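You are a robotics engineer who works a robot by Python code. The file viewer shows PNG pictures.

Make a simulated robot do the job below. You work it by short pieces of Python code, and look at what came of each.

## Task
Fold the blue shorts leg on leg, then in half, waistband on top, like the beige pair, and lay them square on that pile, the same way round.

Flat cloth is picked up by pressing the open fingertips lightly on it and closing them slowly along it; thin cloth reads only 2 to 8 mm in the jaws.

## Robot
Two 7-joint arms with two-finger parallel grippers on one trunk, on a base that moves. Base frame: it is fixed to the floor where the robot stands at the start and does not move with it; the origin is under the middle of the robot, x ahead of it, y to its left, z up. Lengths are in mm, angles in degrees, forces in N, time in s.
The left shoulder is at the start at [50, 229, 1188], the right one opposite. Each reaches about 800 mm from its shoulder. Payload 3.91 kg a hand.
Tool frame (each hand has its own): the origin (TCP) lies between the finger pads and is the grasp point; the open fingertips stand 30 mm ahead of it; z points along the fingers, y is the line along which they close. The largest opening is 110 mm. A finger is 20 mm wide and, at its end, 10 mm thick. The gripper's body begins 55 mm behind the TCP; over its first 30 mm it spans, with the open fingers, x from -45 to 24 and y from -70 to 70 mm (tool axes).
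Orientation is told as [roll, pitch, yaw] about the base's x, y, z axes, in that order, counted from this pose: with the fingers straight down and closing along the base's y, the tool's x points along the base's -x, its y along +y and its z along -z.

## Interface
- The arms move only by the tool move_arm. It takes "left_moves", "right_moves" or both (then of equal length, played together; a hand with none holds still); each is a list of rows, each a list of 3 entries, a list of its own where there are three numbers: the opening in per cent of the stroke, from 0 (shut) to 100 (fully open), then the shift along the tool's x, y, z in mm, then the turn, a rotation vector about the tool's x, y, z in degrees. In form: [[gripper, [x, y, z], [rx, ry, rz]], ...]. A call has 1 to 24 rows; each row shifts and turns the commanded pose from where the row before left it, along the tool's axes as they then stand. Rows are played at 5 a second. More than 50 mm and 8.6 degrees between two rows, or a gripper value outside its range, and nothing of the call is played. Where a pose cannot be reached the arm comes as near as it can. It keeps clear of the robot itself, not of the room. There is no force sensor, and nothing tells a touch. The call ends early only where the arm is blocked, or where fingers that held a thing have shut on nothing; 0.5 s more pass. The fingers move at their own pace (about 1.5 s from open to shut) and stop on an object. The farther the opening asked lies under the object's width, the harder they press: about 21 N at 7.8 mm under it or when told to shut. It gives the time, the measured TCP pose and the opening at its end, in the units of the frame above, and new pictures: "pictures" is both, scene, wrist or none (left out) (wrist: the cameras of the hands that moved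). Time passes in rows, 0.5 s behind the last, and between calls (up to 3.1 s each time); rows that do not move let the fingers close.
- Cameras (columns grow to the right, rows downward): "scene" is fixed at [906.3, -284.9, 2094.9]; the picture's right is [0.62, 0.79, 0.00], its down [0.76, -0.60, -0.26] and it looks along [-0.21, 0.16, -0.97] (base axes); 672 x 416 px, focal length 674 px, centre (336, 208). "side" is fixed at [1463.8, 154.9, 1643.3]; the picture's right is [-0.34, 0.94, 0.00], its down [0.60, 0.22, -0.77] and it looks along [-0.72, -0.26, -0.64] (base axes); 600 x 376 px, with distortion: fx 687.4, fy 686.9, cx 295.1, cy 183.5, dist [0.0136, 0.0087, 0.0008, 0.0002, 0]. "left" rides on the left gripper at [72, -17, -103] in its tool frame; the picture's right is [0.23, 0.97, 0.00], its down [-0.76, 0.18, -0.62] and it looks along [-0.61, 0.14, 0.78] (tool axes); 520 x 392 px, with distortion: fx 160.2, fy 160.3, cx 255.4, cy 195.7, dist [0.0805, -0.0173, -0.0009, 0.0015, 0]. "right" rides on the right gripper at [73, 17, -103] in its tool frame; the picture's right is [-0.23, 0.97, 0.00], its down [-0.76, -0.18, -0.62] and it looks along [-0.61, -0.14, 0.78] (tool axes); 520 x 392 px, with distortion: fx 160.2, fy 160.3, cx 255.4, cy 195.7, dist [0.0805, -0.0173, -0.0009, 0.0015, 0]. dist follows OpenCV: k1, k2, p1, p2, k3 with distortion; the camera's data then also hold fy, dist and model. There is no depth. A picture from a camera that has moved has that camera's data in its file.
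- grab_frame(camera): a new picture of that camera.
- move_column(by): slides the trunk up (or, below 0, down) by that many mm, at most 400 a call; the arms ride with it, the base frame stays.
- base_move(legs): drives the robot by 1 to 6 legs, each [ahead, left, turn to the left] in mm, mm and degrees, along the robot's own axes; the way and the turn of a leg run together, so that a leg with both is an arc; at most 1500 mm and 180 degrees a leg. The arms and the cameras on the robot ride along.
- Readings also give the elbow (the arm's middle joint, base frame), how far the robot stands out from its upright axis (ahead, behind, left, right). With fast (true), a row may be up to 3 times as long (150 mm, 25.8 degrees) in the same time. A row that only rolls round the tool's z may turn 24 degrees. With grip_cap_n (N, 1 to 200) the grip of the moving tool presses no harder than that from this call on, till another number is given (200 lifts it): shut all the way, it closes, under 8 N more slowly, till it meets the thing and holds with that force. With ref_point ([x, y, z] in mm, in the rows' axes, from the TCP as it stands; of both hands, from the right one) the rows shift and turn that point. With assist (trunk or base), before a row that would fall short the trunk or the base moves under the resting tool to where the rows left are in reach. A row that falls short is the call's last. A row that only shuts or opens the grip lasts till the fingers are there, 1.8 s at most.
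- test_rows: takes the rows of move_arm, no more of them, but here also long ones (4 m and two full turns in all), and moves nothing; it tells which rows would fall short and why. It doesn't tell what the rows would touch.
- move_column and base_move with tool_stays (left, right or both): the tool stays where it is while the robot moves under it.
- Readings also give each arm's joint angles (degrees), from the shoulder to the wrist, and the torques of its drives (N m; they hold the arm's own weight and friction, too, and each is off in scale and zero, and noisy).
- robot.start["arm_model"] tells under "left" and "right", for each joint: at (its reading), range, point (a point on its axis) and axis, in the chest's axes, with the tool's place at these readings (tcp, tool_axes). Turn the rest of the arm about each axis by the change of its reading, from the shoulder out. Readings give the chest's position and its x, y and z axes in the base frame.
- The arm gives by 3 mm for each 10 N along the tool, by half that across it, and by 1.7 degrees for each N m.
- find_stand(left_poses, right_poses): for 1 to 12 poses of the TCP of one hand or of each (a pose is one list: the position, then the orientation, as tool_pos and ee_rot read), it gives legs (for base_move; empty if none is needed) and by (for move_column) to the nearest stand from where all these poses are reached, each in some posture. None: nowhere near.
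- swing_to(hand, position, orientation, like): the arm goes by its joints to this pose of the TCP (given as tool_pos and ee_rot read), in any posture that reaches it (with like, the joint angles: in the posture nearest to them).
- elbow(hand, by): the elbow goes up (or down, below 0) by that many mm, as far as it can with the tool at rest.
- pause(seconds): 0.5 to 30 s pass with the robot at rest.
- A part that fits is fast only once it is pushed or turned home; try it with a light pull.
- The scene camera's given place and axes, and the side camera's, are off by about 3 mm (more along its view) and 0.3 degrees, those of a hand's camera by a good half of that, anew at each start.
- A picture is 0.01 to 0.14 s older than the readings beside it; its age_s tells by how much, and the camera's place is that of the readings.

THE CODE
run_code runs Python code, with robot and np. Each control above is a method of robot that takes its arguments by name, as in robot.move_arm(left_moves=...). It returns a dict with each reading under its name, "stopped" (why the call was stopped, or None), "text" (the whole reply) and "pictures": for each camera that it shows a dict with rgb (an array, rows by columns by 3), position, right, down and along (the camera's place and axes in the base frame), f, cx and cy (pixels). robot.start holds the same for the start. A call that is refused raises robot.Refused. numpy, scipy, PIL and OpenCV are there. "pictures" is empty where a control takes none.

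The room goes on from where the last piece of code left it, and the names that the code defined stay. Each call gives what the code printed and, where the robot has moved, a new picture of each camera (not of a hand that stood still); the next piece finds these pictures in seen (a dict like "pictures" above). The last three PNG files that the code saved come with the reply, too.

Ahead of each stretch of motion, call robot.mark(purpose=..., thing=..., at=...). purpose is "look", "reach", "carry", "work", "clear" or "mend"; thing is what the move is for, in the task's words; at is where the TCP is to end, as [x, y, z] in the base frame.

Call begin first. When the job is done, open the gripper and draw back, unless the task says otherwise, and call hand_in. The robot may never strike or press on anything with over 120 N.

Request:
begin()

```text
The code runs in /workdir/runs/start0.
time_s: 0.0
left_tool_pos: [411.5, 31.9, 1045.9]
left_ee_rot: [0.2, 0.3, -0.1]
left_width: 109.9
left_joint angles: [97.4, 21.5, -89.9, 101.8, -82.5, 91.6, -99.6]
left_joint torques: [13.81, -0.49, 6.68, -0.21, -0.06, 0.0, -0.08]
left_elbow: [343.1, 324.0, 1226.0]
right_tool_pos: [364.0, -312.8, 1013.6]
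right_ee_rot: [0.0, -0.1, 0.3]
right_width: 109.9
right_joint angles: [-30.2, 122.1, 20.8, 123.3, 107.2, -64.6, 43.3]
right_joint torques: [6.95, 6.23, 4.39, -2.07, -0.05, 0.01, -0.02]
right_elbow: [152.0, -487.9, 1327.0]
trunk travel left (down, up): [-408.0, 95.0]
robot x, y, heading: [0.5, -0.7, -0.0]
stands out: [460.0, 300.0, 380.0, 560.0]
chest position: [0.1, 0.1, 1188.5]
chest axes: [[1.0, 0.0, 0.0], [0.0, 1.0, 0.0], [0.0, 0.0, 1.0]]
at 0 s; pictures: scene, right, left, side
```

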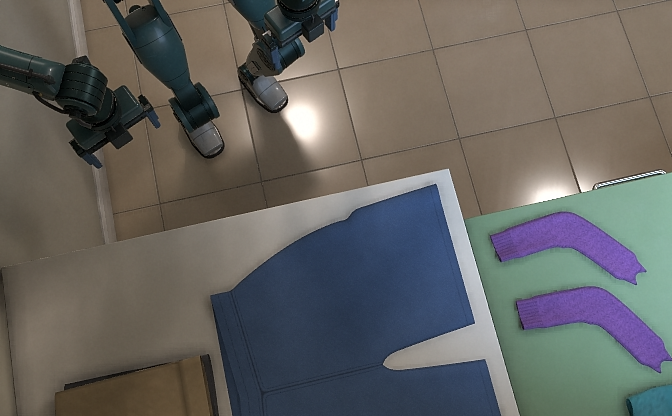

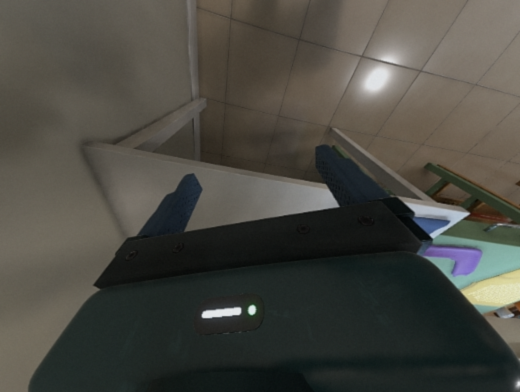

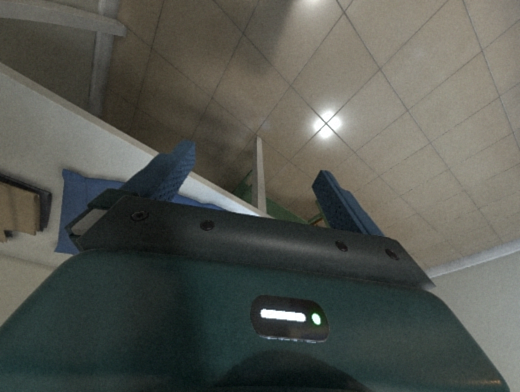

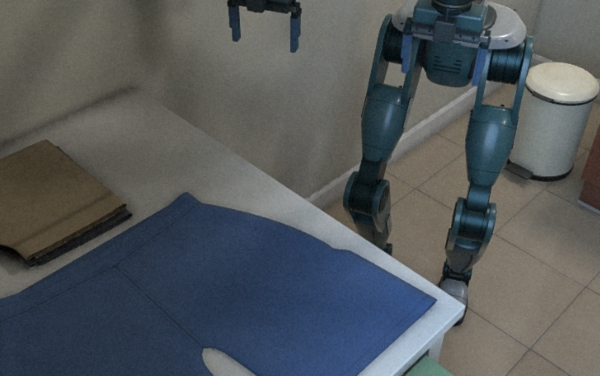

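```python
import numpy as np, cv2
from PIL import Image
s=robot.start
for k,v in s.items():
    if k not in('pictures','text'): print(k,v)
for c,p in s['pictures'].items():
    print(c,{k:v for k,v in p.items() if k!='rgb'})
def save(p,name,z=2,gain=1.0):
    im=np.clip(p['rgb'].astype(float)*gain,0,255).astype(np.uint8)
    Image.fromarray(im).resize((im.shape[1]*z,im.shape[0]*z),Image.LANCZOS).save(name)
save(s['pictures']['scene'],'scene.png',2,1.3);save(s['pictures']['side'],'side.png',2,1.5);save(s['pictures']['left'],'left.png',3,1.5)
```

```text
stopped None
time_s 0.0
left_tool_pos [411.5, 31.9, 1045.9]
left_ee_rot [0.2, 0.3, -0.1]
left_width 109.9
left_joint angles [97.4, 21.5, -89.9, 101.8, -82.5, 91.6, -99.6]
left_joint torques [13.81, -0.49, 6.68, -0.21, -0.06, 0.0, -0.08]
left_elbow [343.1, 324.0, 1226.0]
right_tool_pos [364.0, -312.8, 1013.6]
right_ee_rot [0.0, -0.1, 0.3]
right_width 109.9
right_joint angles [-30.2, 122.1, 20.8, 123.3, 107.2, -64.6, 43.3]
right_joint torques [6.95, 6.23, 4.39, -2.07, -0.05, 0.01, -0.02]
right_elbow [152.0, -487.9, 1327.0]
trunk travel left (down, up) [-408.0, 95.0]
robot x, y, heading [0.5, -0.7, -0.0]
stands out [460.0, 300.0, 380.0, 560.0]
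chest position [0.1, 0.1, 1188.5]
chest axes [[1.0, 0.0, 0.0], [0.0, 1.0, 0.0], [0.0, 0.0, 1.0]]
arm_model {'left': {'at': [97.35, 21.46, -89.93, 101.85, -82.45, 91.58, -99.58], 'range': [[-66.0, 170.0], [-23.0, 147.0], [-147.0, 147.0], [2.0, 144.0], [-164.0, 164.0], [-115.0, 115.0], [-172.0, 172.0]], 'point': [[50.0, 164.6, 0.0], [50.0, 229.0, 0.0], [135.8, 263.0, 11.1], [343.4, 323.8, 37.9], [378.8, 232.5, 42.6], [412.6, 31.4, 47.2], [412.3, 31.6, -7.8]], 'axis': [[0.0, -1.0, 0.0], [-0.1279, 0.0, 0.9918], [-0.923, -0.3659, -0.1191], [0.1284, -0.0011, -0.9917], [-0.1655, 0.986, -0.0225], [0.9862, 0.1654, -0.0049], [0.0057, -0.0041, 1.0]], 'slides': [False, False, False, False, False, False, False], 'tcp': [411.5, 32.1, -142.8], 'tool_axes': [[-1.0, 0.001, 0.0057], [0.001, 1.0, 0.0041], [-0.0057, 0.0041, -1.0]]}, 'right': {'at': [-30.2, 122.12, 20.84, 123.29, 107.25, -64.59, 43.28], 'range': [[-66.0, 170.0], [-23.0, 147.0], [-147.0, 147.0], [2.0, 144.0], [-164.0, 164.0], [-115.0, 115.0], [-172.0, 172.0]], 'point': [[50.0, -164.6, 0.0], [50.0, -229.0, 0.0], [74.9, -307.8, 42.7], [152.1, -487.8, 138.3], [230.0, -440.0, 102.6], [363.6, -313.0, 15.4], [363.7, -312.9, -39.6]], 'axis': [[0.0, -1.0, 0.0], [-0.8642, 0.0, 0.5031], [0.2675, -0.8469, 0.4596], [0.0908, 0.497, 0.863], [0.6551, 0.6229, -0.4276], [0.6895, -0.7243, 0.001], [0.0019, 0.0004, -1.0]], 'slides': [False, False, False, False, False, False, False], 'tcp': [364.0, -312.9, -174.6], 'tool_axes': [[-1.0, -0.0055, -0.0019], [-0.0055, 1.0, 0.0004], [0.0019, 0.0004, -1.0]]}}
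scene {'position': array([ 906.3, -284.9, 2094.9]), 'right': array([0.6173, 0.7867, 0.    ]), 'down': array([ 0.7594, -0.5958, -0.2614]), 'along': array([-0.2056,  0.1613, -0.9652]), 'f': 674.1, 'cx': 336.0, 'cy': 208.0, 'age_s': 0.049}
right {'position': array([ 290.9, -295.9, 1117.6]), 'right': array([2.218e-01, 9.751e-01, 3.000e-04]), 'down': array([ 0.7617, -0.1734,  0.6243]), 'along': array([ 0.6088, -0.1382, -0.7812]), 'f': 160.2, 'cx': 255.4, 'cy': 195.7, 'fy': 160.3, 'dist': array([ 0.0805, -0.0173, -0.0009,  0.0015,  0.    ]), 'model': 'radial', 'age_s': 0.042}
left {'position': array([ 339.3,   15. , 1149.9]), 'right': array([-0.2265,  0.974 ,  0.0052]), 'down': array([0.7654, 0.1748, 0.6193]), 'along': array([ 0.6023,  0.1443, -0.7851]), 'f': 160.2, 'cx': 255.4, 'cy': 195.7, 'fy': 160.3, 'dist': array([ 0.0805, -0.0173, -0.0009,  0.0015,  0.    ]), 'model': 'radial', 'age_s': 0.018}
side {'position': array([1463.8,  154.9, 1643.3]), 'right': array([-0.344,  0.939,  0.   ]), 'down': array([ 0.6045,  0.2214, -0.7652]), 'along': array([-0.7185, -0.2632, -0.6438]), 'f': 687.4, 'cx': 295.1, 'cy': 183.5, 'fy': 686.9, 'dist': array([0.0136, 0.0087, 0.0008, 0.0002, 0.    ]), 'model': 'radial', 'age_s': 0.035}
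at 0 s; pictures: scene.png, side.png, left.png
```

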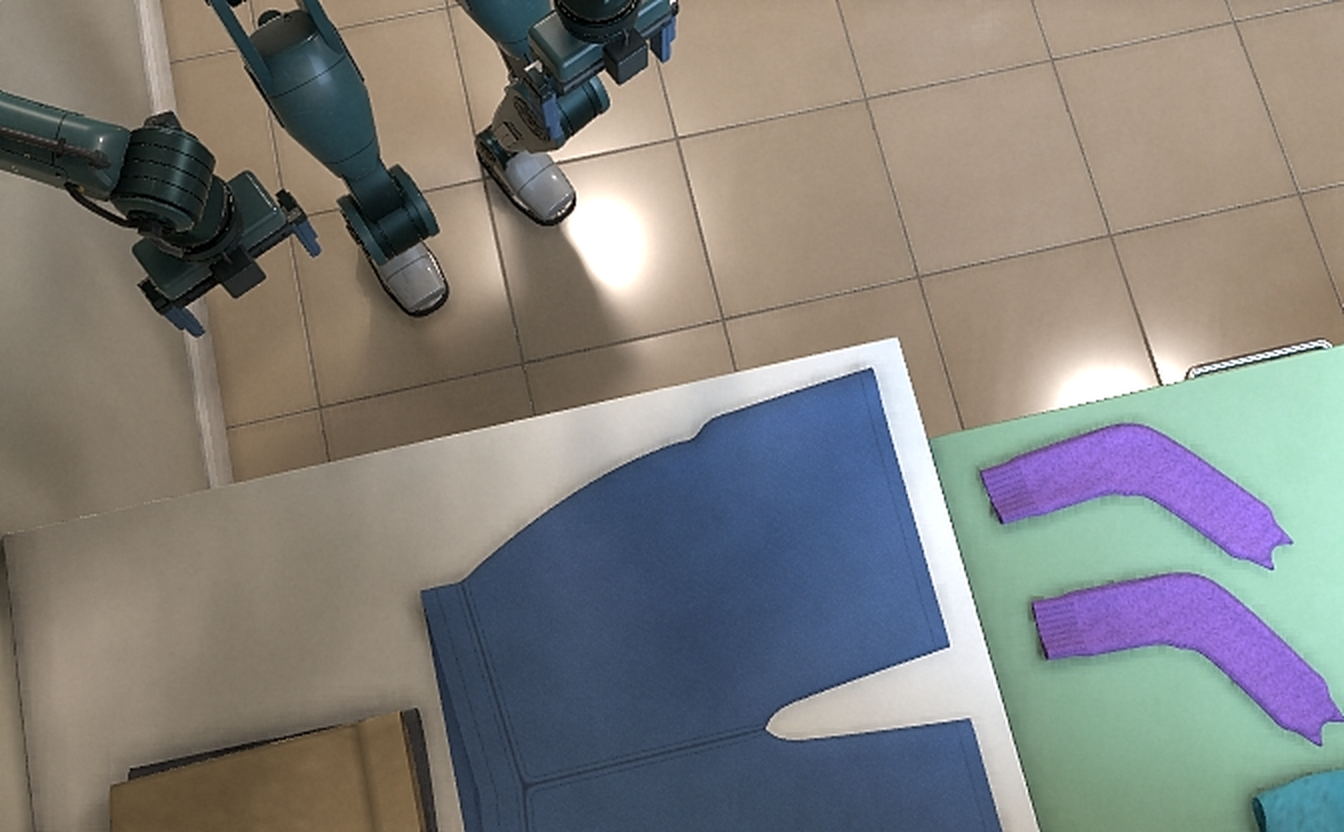

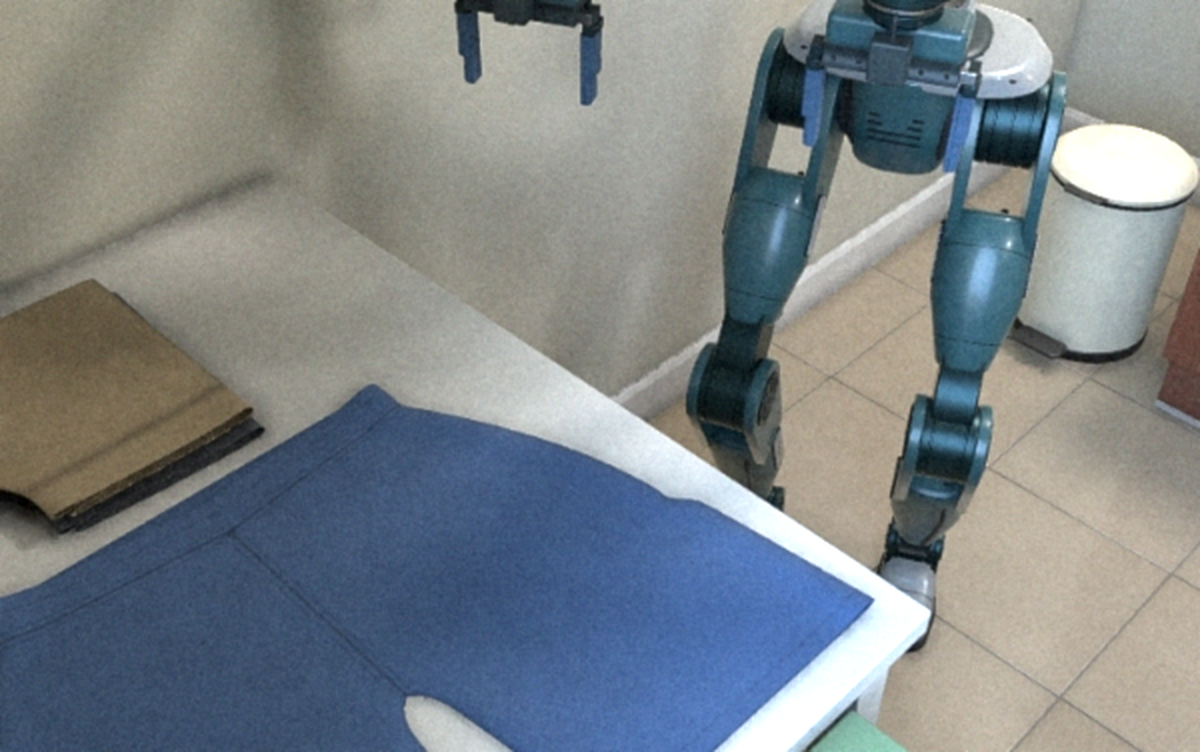

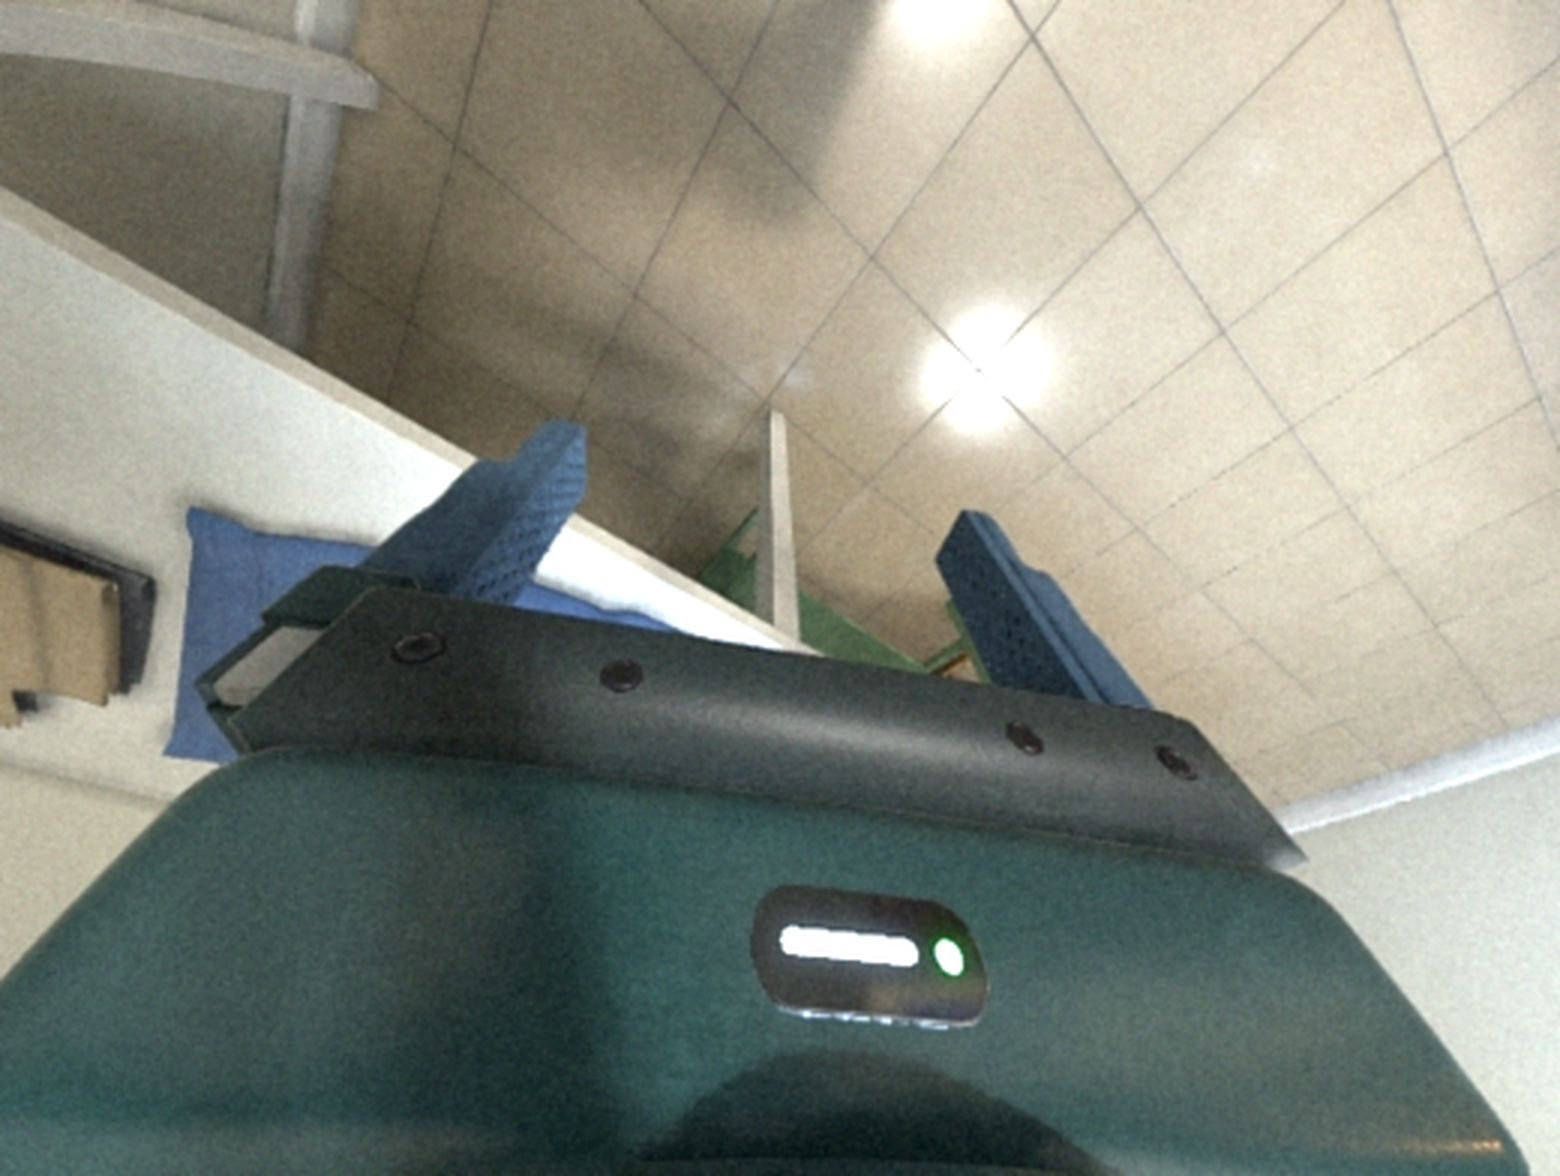

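```python
def ray(p,u,v):
    K=np.array([[p['f'],0,p['cx']],[0,p.get('fy',p['f']),p['cy']],[0,0,1.]])
    d=p.get('dist',np.zeros(5))
    x,y=cv2.undistortPointsIter(np.array([[[u,v]]],float),K,np.array(d,float),None,None,(3,100,1e-9))[0,0]
    r=np.array(p['right'])*x+np.array(p['down'])*y+np.array(p['along'])
    return np.array(p['position'],float),r/np.linalg.norm(r)
def tri(*obs):
    A=np.zeros((3,3));b=np.zeros(3);rs=[]
    for p,u,v in obs:
        o,d=ray(p,u,v);M=np.eye(3)-np.outer(d,d);A+=M;b+=M@o;rs.append((o,M))
    X=np.linalg.solve(A,b)
    return X,[round(float(np.linalg.norm(M@(X-o))),1) for o,M in rs]
def onz(p,u,v,z):
    o,d=ray(p,u,v);return o+d*(z-o[2])/d[2]
def proj(p,X):
    X=np.atleast_2d(X)-np.array(p['position'])
    c=np.stack([X@np.array(p['right']),X@np.array(p['down']),X@np.array(p['along'])],1)
    x=c[:,0]/c[:,2];y=c[:,1]/c[:,2]
    k1,k2,p1,p2,k3=p.get('dist',np.zeros(5));r2=x*x+y*y
    f=1+k1*r2+k2*r2*r2+k3*r2**3
    xd=x*f+2*p1*x*y+p2*(r2+2*x*x);yd=y*f+p1*(r2+2*y*y)+2*p2*x*y
    uv=np.stack([p['f']*xd+p['cx'],p.get('fy',p['f'])*yd+p['cy']],1)
    uv[(c[:,2]<=0)|(r2>6)]=-1e4
    return uv
P0=s['pictures']
np.set_printoptions(precision=1,suppress=True)
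for n,a,b in [('tab',(897,338),(930,612)),('hem',(874,368),(874,600)),('waist',(421,591),(373,384)),('crotch',(766,728),(408,697)),('beige1',(402,712),(251,408)),('beige2',(110,786),(92,279)),('mid',(526,784),(232,535)),('dark',(418,709),(263,430))]:
    print(n,tri((P0['scene'],a[0]/2-.25,a[1]/2-.25),(P0['side'],b[0]/2-.25,b[1]/2-.25)))
```

```text
tab (array([704.9, 163.1, 793. ]), [0.1, 0.1])
hem (array([716.6, 120.2, 803.3]), [0.8, 0.8])
waist (array([ 620.9, -367.5,  806.9]), [2.4, 2.4])
crotch (array([ 922.9, -186.8,  797.3]), [1.0, 1.0])
beige1 (array([ 704.9, -444.6,  823.5]), [2.0, 2.0])
beige2 (array([ 596.1, -689.4,  829.1]), [1.7, 1.7])
mid (array([ 825.5, -395. ,  798.1]), [2.2, 2.2])
dark (array([ 708.7, -433.7,  803.5]), [2.0, 2.0])
at 0 s; pictures: none, as the robot has not moved
```

```python
ZT=795.
a=onz(P0['scene'],897/2-.25,338/2-.25,ZT);b=onz(P0['scene'],5/2,536/2,ZT);c=onz(P0['scene'],1041/2,830/2,ZT)
print(a,b,c,np.degrees(np.arctan2(*(a-b)[1::-1])),np.degrees(np.arctan2(*(c-a)[1::-1])),np.linalg.norm(a-b))
TH=np.arctan2(*(a-b)[1::-1])-np.pi/2
EU=np.array([np.cos(TH),np.sin(TH),0]);EV=np.array([-np.sin(TH),np.cos(TH),0]);O=np.array([a[0],a[1],0])
print(np.degrees(TH))
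def W(u,v,z=0): return O+EU*u+EV*v+np.array([0,0,z])
def T(X): X=np.array(X)-O; return np.array([X@EU,X@EV,X[2]])
def ortho(p,z=ZT,ur=(-100,800),vr=(-1100,100),sc=1.0,gain=1.3,grid=100):
    # picture: up = +u (away from robot), left = +v
    us=np.arange(ur[1],ur[0],-1/sc);vs=np.arange(vr[1],vr[0],-1/sc)
    U,V=np.meshgrid(us,vs,indexing='ij')
    X=O+U[...,None]*EU+V[...,None]*EV+np.array([0,0,z])
    uv=proj(p,X.reshape(-1,3)).reshape(*U.shape,2).astype(np.float32)
    im=cv2.remap(p['rgb'],uv[...,0],uv[...,1],cv2.INTER_CUBIC)
    im=np.clip(im*float(gain),0,255).astype(np.uint8)
    if grid:
        ov=im.copy()
        for u in range(int(np.ceil(ur[0]/grid))*grid,int(ur[1])+1,grid):
            y=int(round((ur[1]-u)*sc));cv2.line(ov,(0,y),(im.shape[1],y),(255,255,0),1)
        for v in range(int(np.ceil(vr[0]/grid))*grid,int(vr[1])+1,grid):
            x=int(round((vr[1]-v)*sc));cv2.line(ov,(x,0),(x,im.shape[0]),(255,255,0),1)
        im=cv2.addWeighted(ov,.3,im,.7,0)
        for u in range(int(np.ceil(ur[0]/grid))*grid,int(ur[1])+1,grid):
            cv2.putText(im,str(u),(2,int((ur[1]-u)*sc)-2),0,.45,(255,60,60),1)
        for v in range(int(np.ceil(vr[0]/grid))*grid,int(vr[1])+1,grid):
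            cv2.putText(im,str(v),(int((vr[1]-v)*sc)+2,12),0,.45,(255,60,60),1)
    return im
for c_ in('scene','side','left'):
    Image.fromarray(ortho(P0[c_],gain=1.5)).save(f'o_{c_}.png')
print(T([0,0,0]),T([364,-312,0]),T([411,32,0]))
```

```text
[705.1 162.5 795. ] [ 323.2 -654.4  795. ] [1150.7  -44.1  795. ] 64.94197340661547 -24.88102789139282 901.7628446792396
-25.058026593384522
[-569.9 -445.9    0. ] [-108.  -574.3    0. ] [-211.1 -242.8    0. ]
at 0 s; pictures: o_scene.png, o_side.png, o_left.png
```

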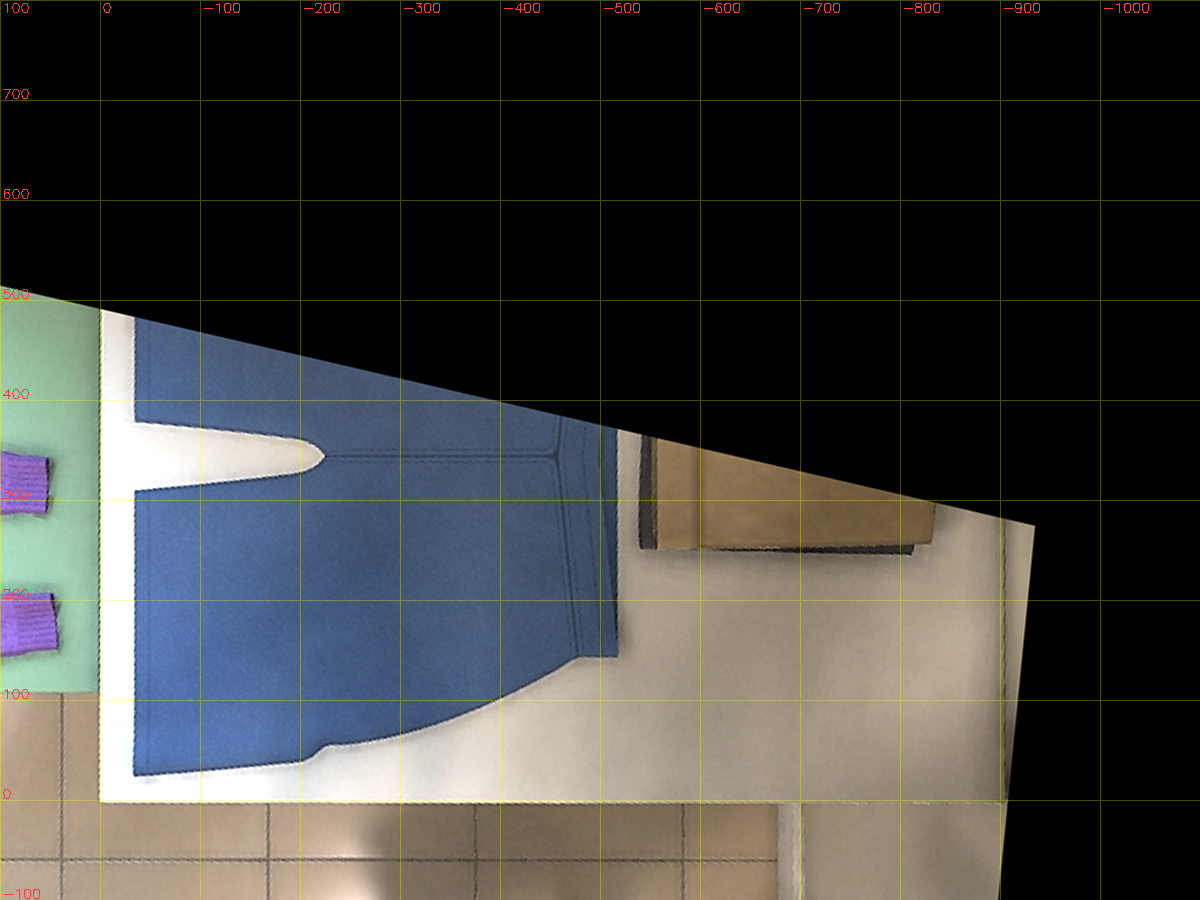

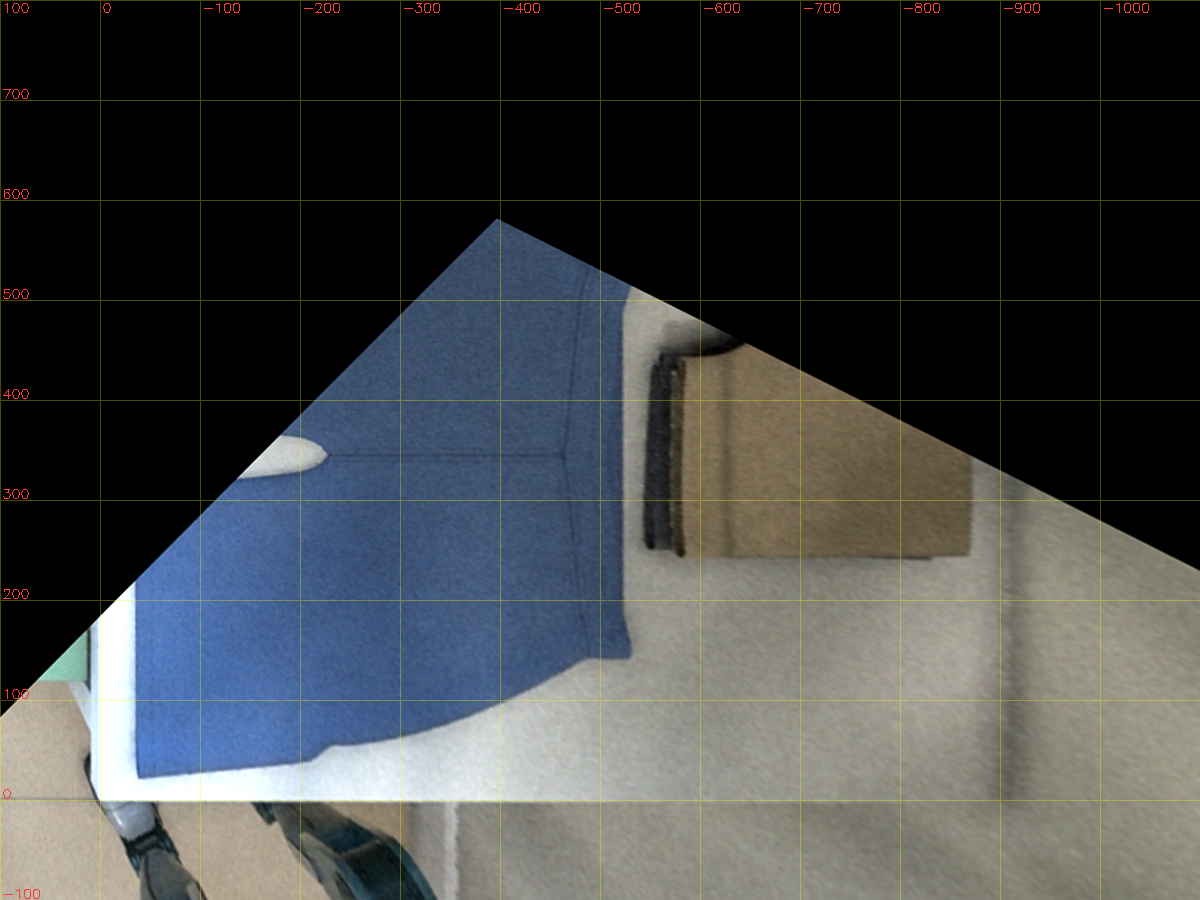

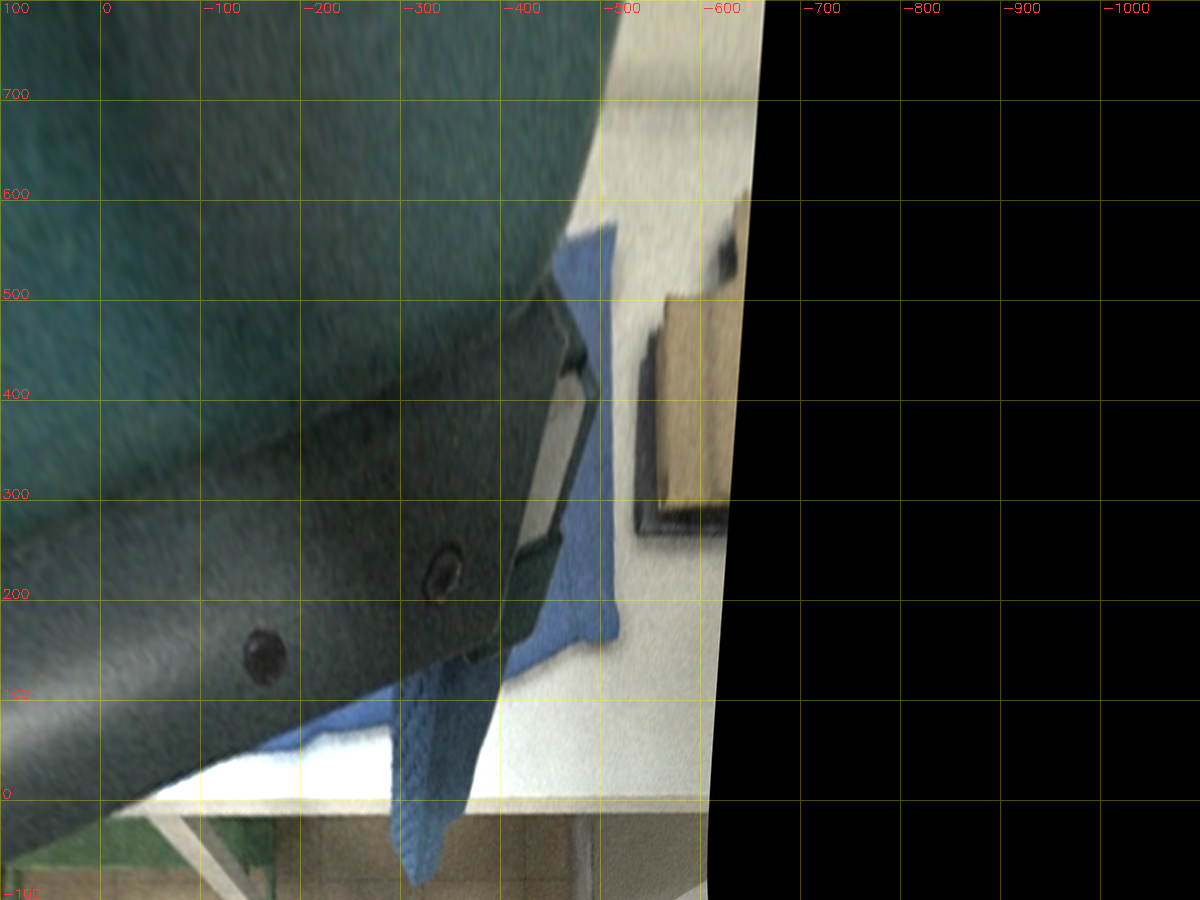

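```python
sc_,sd=P0['scene'],P0['side']
print('toeR',onz(sc_,425/2,315/2,20),'toeL',onz(sc_,560/2,222/2,20))
def onplane(p,u,v,n,d0):
    o,d=ray(p,u,v);n=np.array(n,float);return o+d*(d0-o@n)/(d@n)
print('pelvis',onplane(sd,893/2,135/2,[0,1,0],0), onplane(sd,900/2,170/2,[0,1,0],0))
for y in(-100,-120,-140):print('R thigh/knee',y,onplane(sd,762/2,230/2,[0,1,0],y),onplane(sd,725/2,400/2,[0,1,0],y),onplane(sd,785/2,100/2,[0,1,0],y))
print('kneeR',tri((sc_,392/2,215/2),(sd,735/2,395/2)),'thigh top',tri((sc_,290/2,50/2),(sd,775/2,180/2)))
print('green',tri((sc_,930/2,437/2),(sd,848/2,712/2)))
def crop(p,box,z,name,gain=1.5):
    im=np.clip(p['rgb'].astype(float)*gain,0,255).astype(np.uint8)[box[1]:box[3],box[0]:box[2]]
    Image.fromarray(im).resize((im.shape[1]*z,im.shape[0]*z),Image.LANCZOS).save(name)
def avg(cam,n=6):
    fs=[robot.grab_frame(camera=cam)['pictures'][cam] for _ in range(n)]
    p=dict(fs[-1]);p['rgb']=np.mean([f['rgb'].astype(float) for f in fs],0).round().astype(np.uint8);return p
sd2=avg('side');crop(sd2,(0,110,260,320),5,'a.png',1.9)
crop(sd2,(320,0,600,340),4,'b.png',1.7)
crop(P0['right'],(0,60,520,330),3,'c.png',1.9)
```

```text
toeR [  82.2 -149.3   20. ] toeL [ 87.3 121.5  20. ]
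pelvis [-13.7   0.  794.8] [-172.8    0.   652.9]
R thigh/knee -100 [ 216.8 -100.   782.1] [ 329.9 -100.   625.5] [ 162.2 -100.   914.8]
R thigh/knee -120 [ 118.9 -120.   714.5] [ 240.9 -120.   545.7] [  60.1 -120.   857.7]
R thigh/knee -140 [  21.1 -140.   647. ] [ 152.  -140.   465.8] [ -42.  -140.   800.5]
kneeR (array([ 111.7, -133.1,  444.6]), [3.2, 3.2]) thigh top (array([   0.5, -131.9,  712.3]), [2.1, 2.1])
green (array([804.7, 124.3, 774. ]), [3.3, 3.3])
at 0 s; pictures: a.png, b.png, c.png
```

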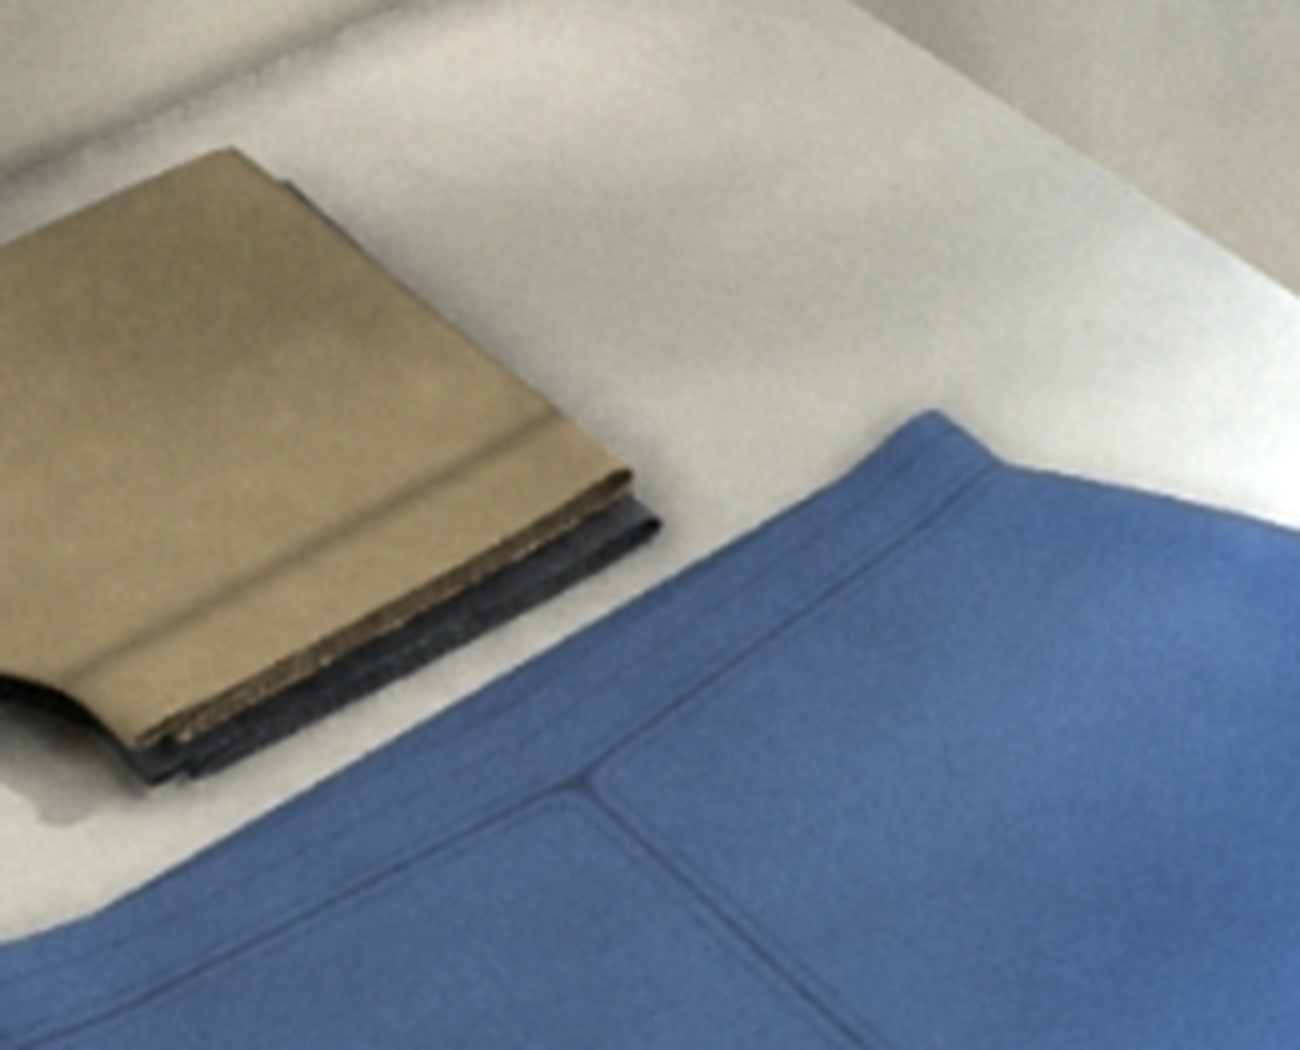

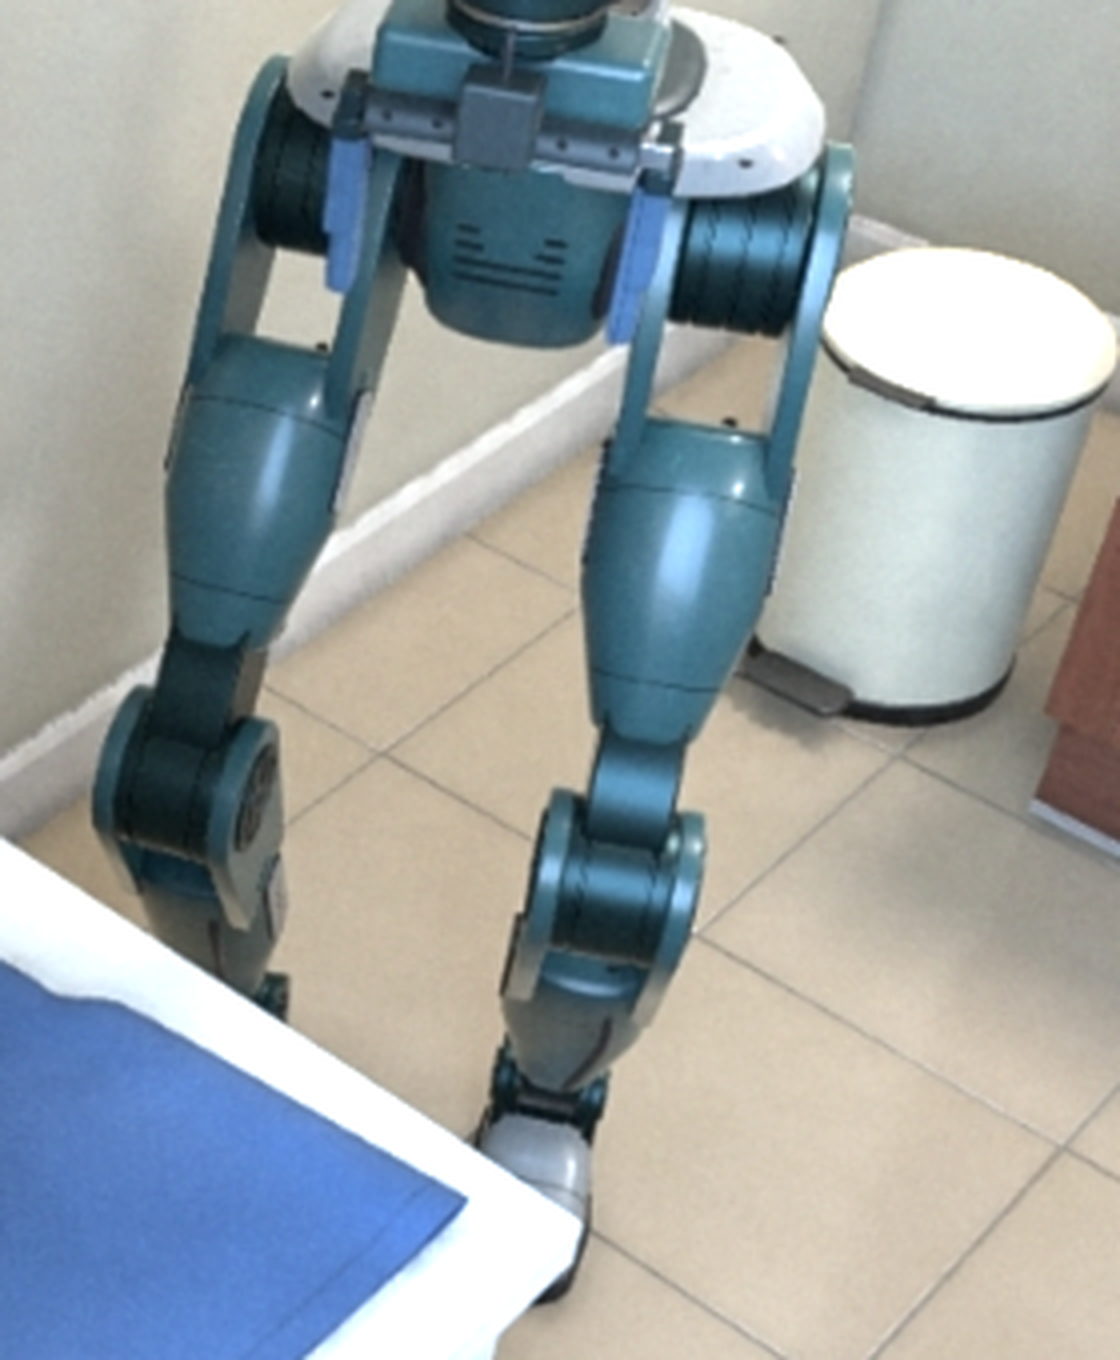

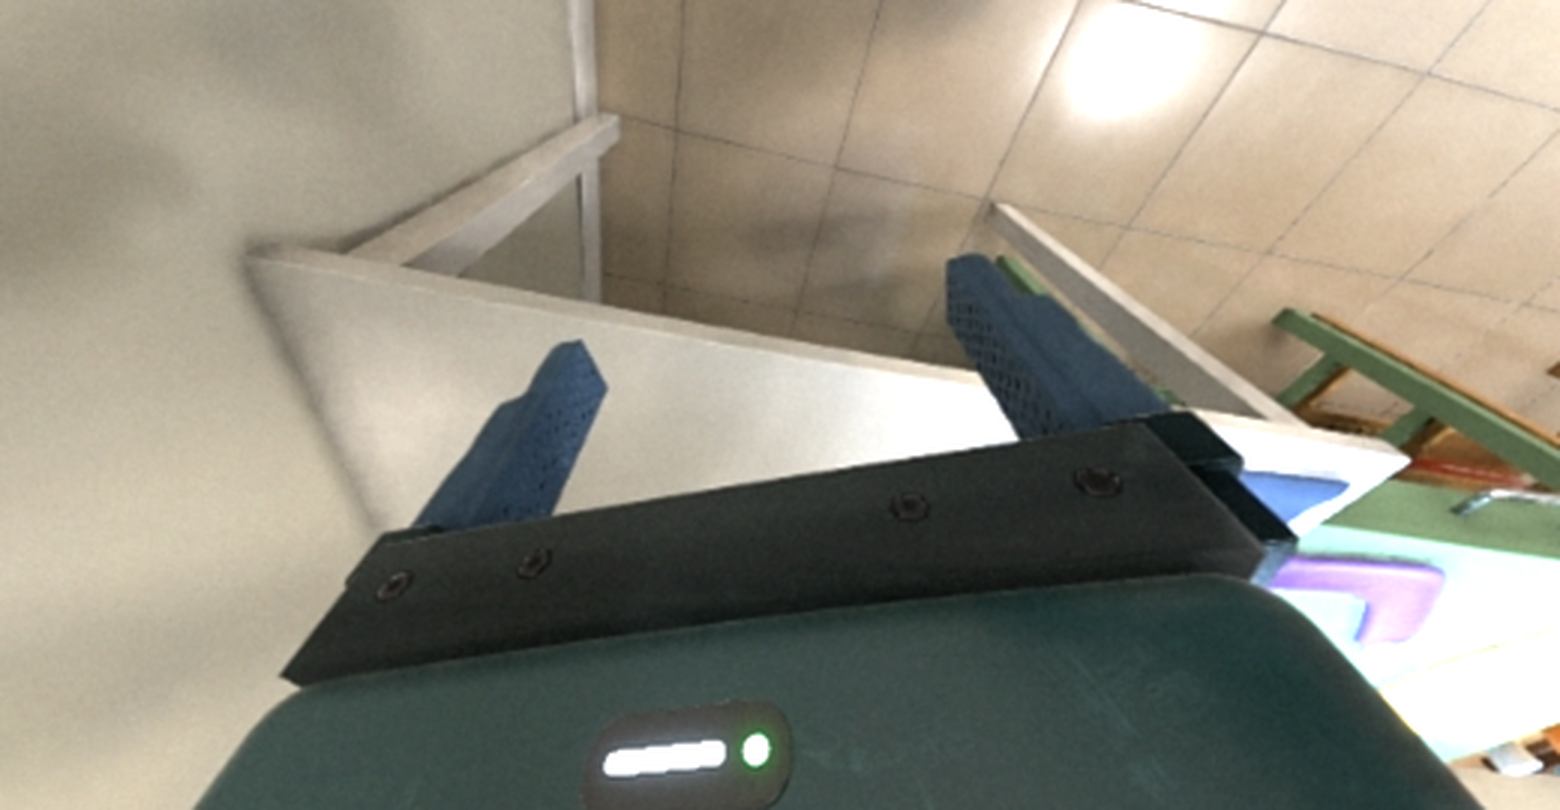

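```python
from scipy.spatial.transform import Rotation as Ro, Slerp
from scipy.optimize import least_squares
AM=s['arm_model']
R0=np.diag([-1.,1,-1])
def rpy2R(r): return Ro.from_euler('xyz',r,degrees=True).as_matrix()@R0
def R2rpy(R): return Ro.from_matrix(R@R0.T).as_euler('xyz',degrees=True)
def rod(a,t):
    K=np.array([[0,-a[2],a[1]],[a[2],0,-a[0]],[-a[1],a[0],0]]);return np.eye(3)+np.sin(t)*K+(1-np.cos(t))*K@K
def fk(h,q):
    m=AM[h];R=np.eye(3);t=np.zeros(3);pts=[]
    for i in range(7):
        a=np.array(m['axis'][i]);a=a/np.linalg.norm(a);p=np.array(m['point'][i])
        pts.append(R@p+t)
        Ri=rod(a,np.radians(q[i]-m['at'][i]));t=t+R@(p-Ri@p);R=R@Ri
    return R@np.array(m['tcp'])+t,R@np.array(m['tool_axes']).T,np.array(pts)
def ik(h,p,R,q0,w=0.02):
    rg=np.array(AM[h]['range'])
    def f(q):
        P,Q,_=fk(h,q);return np.r_[P-p,Ro.from_matrix(Q@R.T).as_rotvec()*200,w*(q-q0)]
    r=least_squares(f,np.clip(q0,rg[:,0]+3.1,rg[:,1]-3.1),bounds=(rg[:,0]+3,rg[:,1]-3),max_nfev=60)
    return r.x,np.linalg.norm(r.fun[:6])
def Rt(yaw=0,tu=0,tv=0):
    # orientation in table axes: yaw about z, then fingers leaned toward +u by tu and toward +v by tv
    return Ro.from_euler('x',tv,degrees=True).as_matrix()@Ro.from_euler('y',-tu,degrees=True).as_matrix()@Ro.from_euler('z',yaw,degrees=True).as_matrix()@R0
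RT=np.stack([EU,EV,[0,0,1]],1)
def chk(h,stand,seq,q0=None):
    u0,v0,hd,zc=stand;Rb=Ro.from_euler('z',hd,degrees=True).as_matrix();c=np.array([u0,v0,zc])
    q=np.array(AM[h]['at']) if q0 is None else np.array(q0)
    for p,R in seq:
        q,e=ik(h,Rb.T@(np.array(p)-c),Rb.T@R,q)
        pts=fk(h,q)[2]
        print(h,np.array(p),'err %.1f'%e,'q',q.round(0),'elbow',(Rb@pts[3]+c).round(0))
    return q
for st in [(-170,-280,0,1188),(-170,-280,0,1120)]:
  for yl in(-90,90):
    print(st,yl)
    chk('left',st,[((150,-100,950),Rt(yl/2)),((55,-60,825),Rt(yl)),((100,-60,1120),Rt(yl,20)),((350,-60,1050),Rt(yl,20)),((480,-60,850),Rt(yl,15)),((540,-60,850),Rt(yl,35)),((630,-60,850),Rt(yl,55))])
    chk('right',st,[((150,-490,950),Rt(yl/2)),((170,-490,825),Rt(yl)),((150,-490,1000),Rt(yl,10)),((380,-490,850),Rt(yl,0)),((520,-490,850),Rt(yl,25))])
```

```text
(-170, -280, 0, 1188) -90
left [ 150 -100  950] err 0.0 q [  90.   54. -101.  133.  -98.   82. -145.] elbow [  78.  188. 1185.]
left [ 55 -60 825] err 2.6 q [  94.   51. -144.  140. -133.   59. -169.] elbow [  84.  183. 1185.]
left [ 100  -60 1120] err 57.1 q [ 100.   51.  -64.  141.  -71.  112. -169.] elbow [  86.  177. 1234.]
left [ 350  -60 1050] err 73.4 q [ 133.   33. -144.  119. -112.   48. -169.] elbow [  85.  109. 1358.]
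left [480 -60 850] err 84.9 q [  97.   23. -144.   78. -128.   27. -169.] elbow [ 170.   57. 1208.]
left [540 -60 850] err 42.7 q [  91.   17. -144.   60. -134.   19. -169.] elbow [ 180.   31. 1176.]
left [630 -60 850] err 31.9 q [  75.    5. -144.   19. -137.    6. -169.] elbow [ 175.  -35. 1091.]
right [ 150 -490  950] err 0.0 q [-47. 141.  29. 134.  96. -47. 120.] elbow [  72. -699. 1342.]
right [ 170 -490  825] err 34.5 q [-63. 144.  21. 124.  80. -31. 169.] elbow [ 116. -685. 1287.]
right [ 150 -490 1000] err 2.8 q [-31. 144.  23. 141.  95. -42. 169.] elbow [  28. -685. 1397.]
right [ 380 -490  850] err 92.2 q [-63. 144.  30.  98. 110. -34. 132.] elbow [ 117. -683. 1289.]
right [ 520 -490  850] err 149.0 q [-63. 144.  29.  92.  85. -18. 149.] elbow [ 117. -683. 1289.]
(-170, -280, 0, 1188) 90
left [ 150 -100  950] err 0.0 q [ 87.  54. -98. 133. -98.  84. -56.] elbow [  76.  189. 1174.]
left [ 55 -60 825] err 0.0 q [  61.   65. -107.  140. -133.   74.   -7.] elbow [   8.  221. 1110.]
left [ 100  -60 1120] err 37.9 q [117.  65. -84. 141. -71.  98. -13.] elbow [  10.  223. 1258.]
left [ 350  -60 1050] err 0.0 q [101.  49. -97. 104. -99.  78. -34.] elbow [  93.  171. 1228.]
left [480 -60 850] err 0.0 q [ 78.  23. -98.  49. -98.  59. -60.] elbow [ 166.   51. 1123.]
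left [540 -60 850] err 0.0 q [  75.   20. -100.   44. -111.   39.  -52.] elbow [ 167.   39. 1110.]
left [630 -60 850] err 25.2 q [  69.    3.  -99.    8. -102.   12.  -69.] elbow [ 169.  -55. 1074.]
right [ 150 -490  950] err 0.0 q [-49. 138.  31. 134.  94. -50.  30.] elbow [  71. -709. 1330.]
right [ 170 -490  825] err 34.3 q [-63. 144.  21. 125.  77. -31.  -8.] elbow [ 116. -685. 1287.]
right [ 150 -490 1000] err 2.7 q [-34. 139.  27. 141.  93. -48. -10.] elbow [  30. -706. 1376.]
right [ 380 -490  850] err 92.2 q [-63. 144.  30.  98. 110. -34. -48.] elbow [ 117. -683. 1289.]
right [ 520 -490  850] err 149.0 q [-63. 144.  29.  92.  85. -18. -31.] elbow [ 117. -683. 1289.]
(-170, -280, 0, 1120) -90
left [ 150 -100  950] err 0.0 q [  95.   55.  -91.  134.  -86.   90. -146.] elbow [  74.  191. 1136.]
left [ 55 -60 825] err 36.2 q [ 108.   42. -144.  141. -111.   58. -169.] elbow [ 111.  148. 1179.]
left [ 100  -60 1120] err 39.5 q [ 111.   53.  -58.  141.  -62.  112. -169.] elbow [  64.  186. 1201.]
left [ 350  -60 1050] err 92.0 q [ 143.   32. -144.  120. -106.   49. -169.] elbow [  55.  104. 1324.]
left [480 -60 850] err 94.1 q [ 106.   24. -144.   86. -124.   31. -169.] elbow [ 160.   67. 1184.]
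left [540 -60 850] err 50.5 q [ 100.   20. -144.   69. -132.   23. -169.] elbow [ 173.   46. 1157.]
left [630 -60 850] err 25.7 q [  86.    9. -144.   33. -136.   10. -169.] elbow [ 186.  -13. 1081.]
right [ 150 -490  950] err 0.0 q [-30. 144.  25. 135. 116. -49. 107.] elbow [  24. -684. 1332.]
right [ 170 -490  825] err 0.0 q [-59. 144.  28. 127.  87. -42. 168.] elbow [ 109. -684. 1237.]
right [ 150 -490 1000] err 0.0 q [-27. 130.  38. 140. 107. -63. 161.] elbow [ -10. -739. 1298.]
right [ 380 -490  850] err 57.5 q [-63. 144.  38.  94. 113. -47. 131.] elbow [ 117. -681. 1223.]
right [ 520 -490  850] err 111.2 q [-63. 144.  35.  88.  92. -25. 142.] elbow [ 117. -682. 1222.]
(-170, -280, 0, 1120) 90
left [ 150 -100  950] err 0.0 q [ 97.  55. -93. 134. -85.  89. -56.] elbow [  74.  191. 1142.]
left [ 55 -60 825] err 28.5 q [  88.   63. -119.  141. -110.   73.   -9.] elbow [  37.  216. 1104.]
left [ 100  -60 1120] err 3.8 q [133.  66. -84. 141. -62. 100. -12.] elbow [ -15.  224. 1220.]
left [ 350  -60 1050] err 0.0 q [ 112.   48. -100.  101.  -90.   82.  -37.] elbow [  88.  165. 1202.]
left [480 -60 850] err 0.0 q [  87.   26. -103.   56.  -92.   64.  -58.] elbow [ 167.   67. 1101.]
left [540 -60 850] err 0.0 q [  85.   25. -105.   53. -107.   44.  -49.] elbow [ 168.   60. 1089.]
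left [630 -60 850] err 4.3 q [ 75.   3. -95.   8. -98.  20. -76.] elbow [ 180.  -55. 1038.]
right [ 150 -490  950] err 0.0 q [-38. 134.  36. 135. 108. -60.  22.] elbow [  31. -724. 1286.]
right [ 170 -490  825] err 0.0 q [-61. 142.  31. 127.  86. -45. -12.] elbow [ 106. -692. 1228.]
right [ 150 -490 1000] err 0.0 q [-30. 128.  41. 140. 105. -65. -18.] elbow [  -7. -745. 1288.]
right [ 380 -490  850] err 57.4 q [-63. 144.  38.  94. 113. -47. -49.] elbow [ 117. -681. 1223.]
right [ 520 -490  850] err 111.2 q [-63. 144.  35.  88.  92. -25. -38.] elbow [ 117. -682. 1222.]
at 0 s; pictures: none, as the robot has not moved
```

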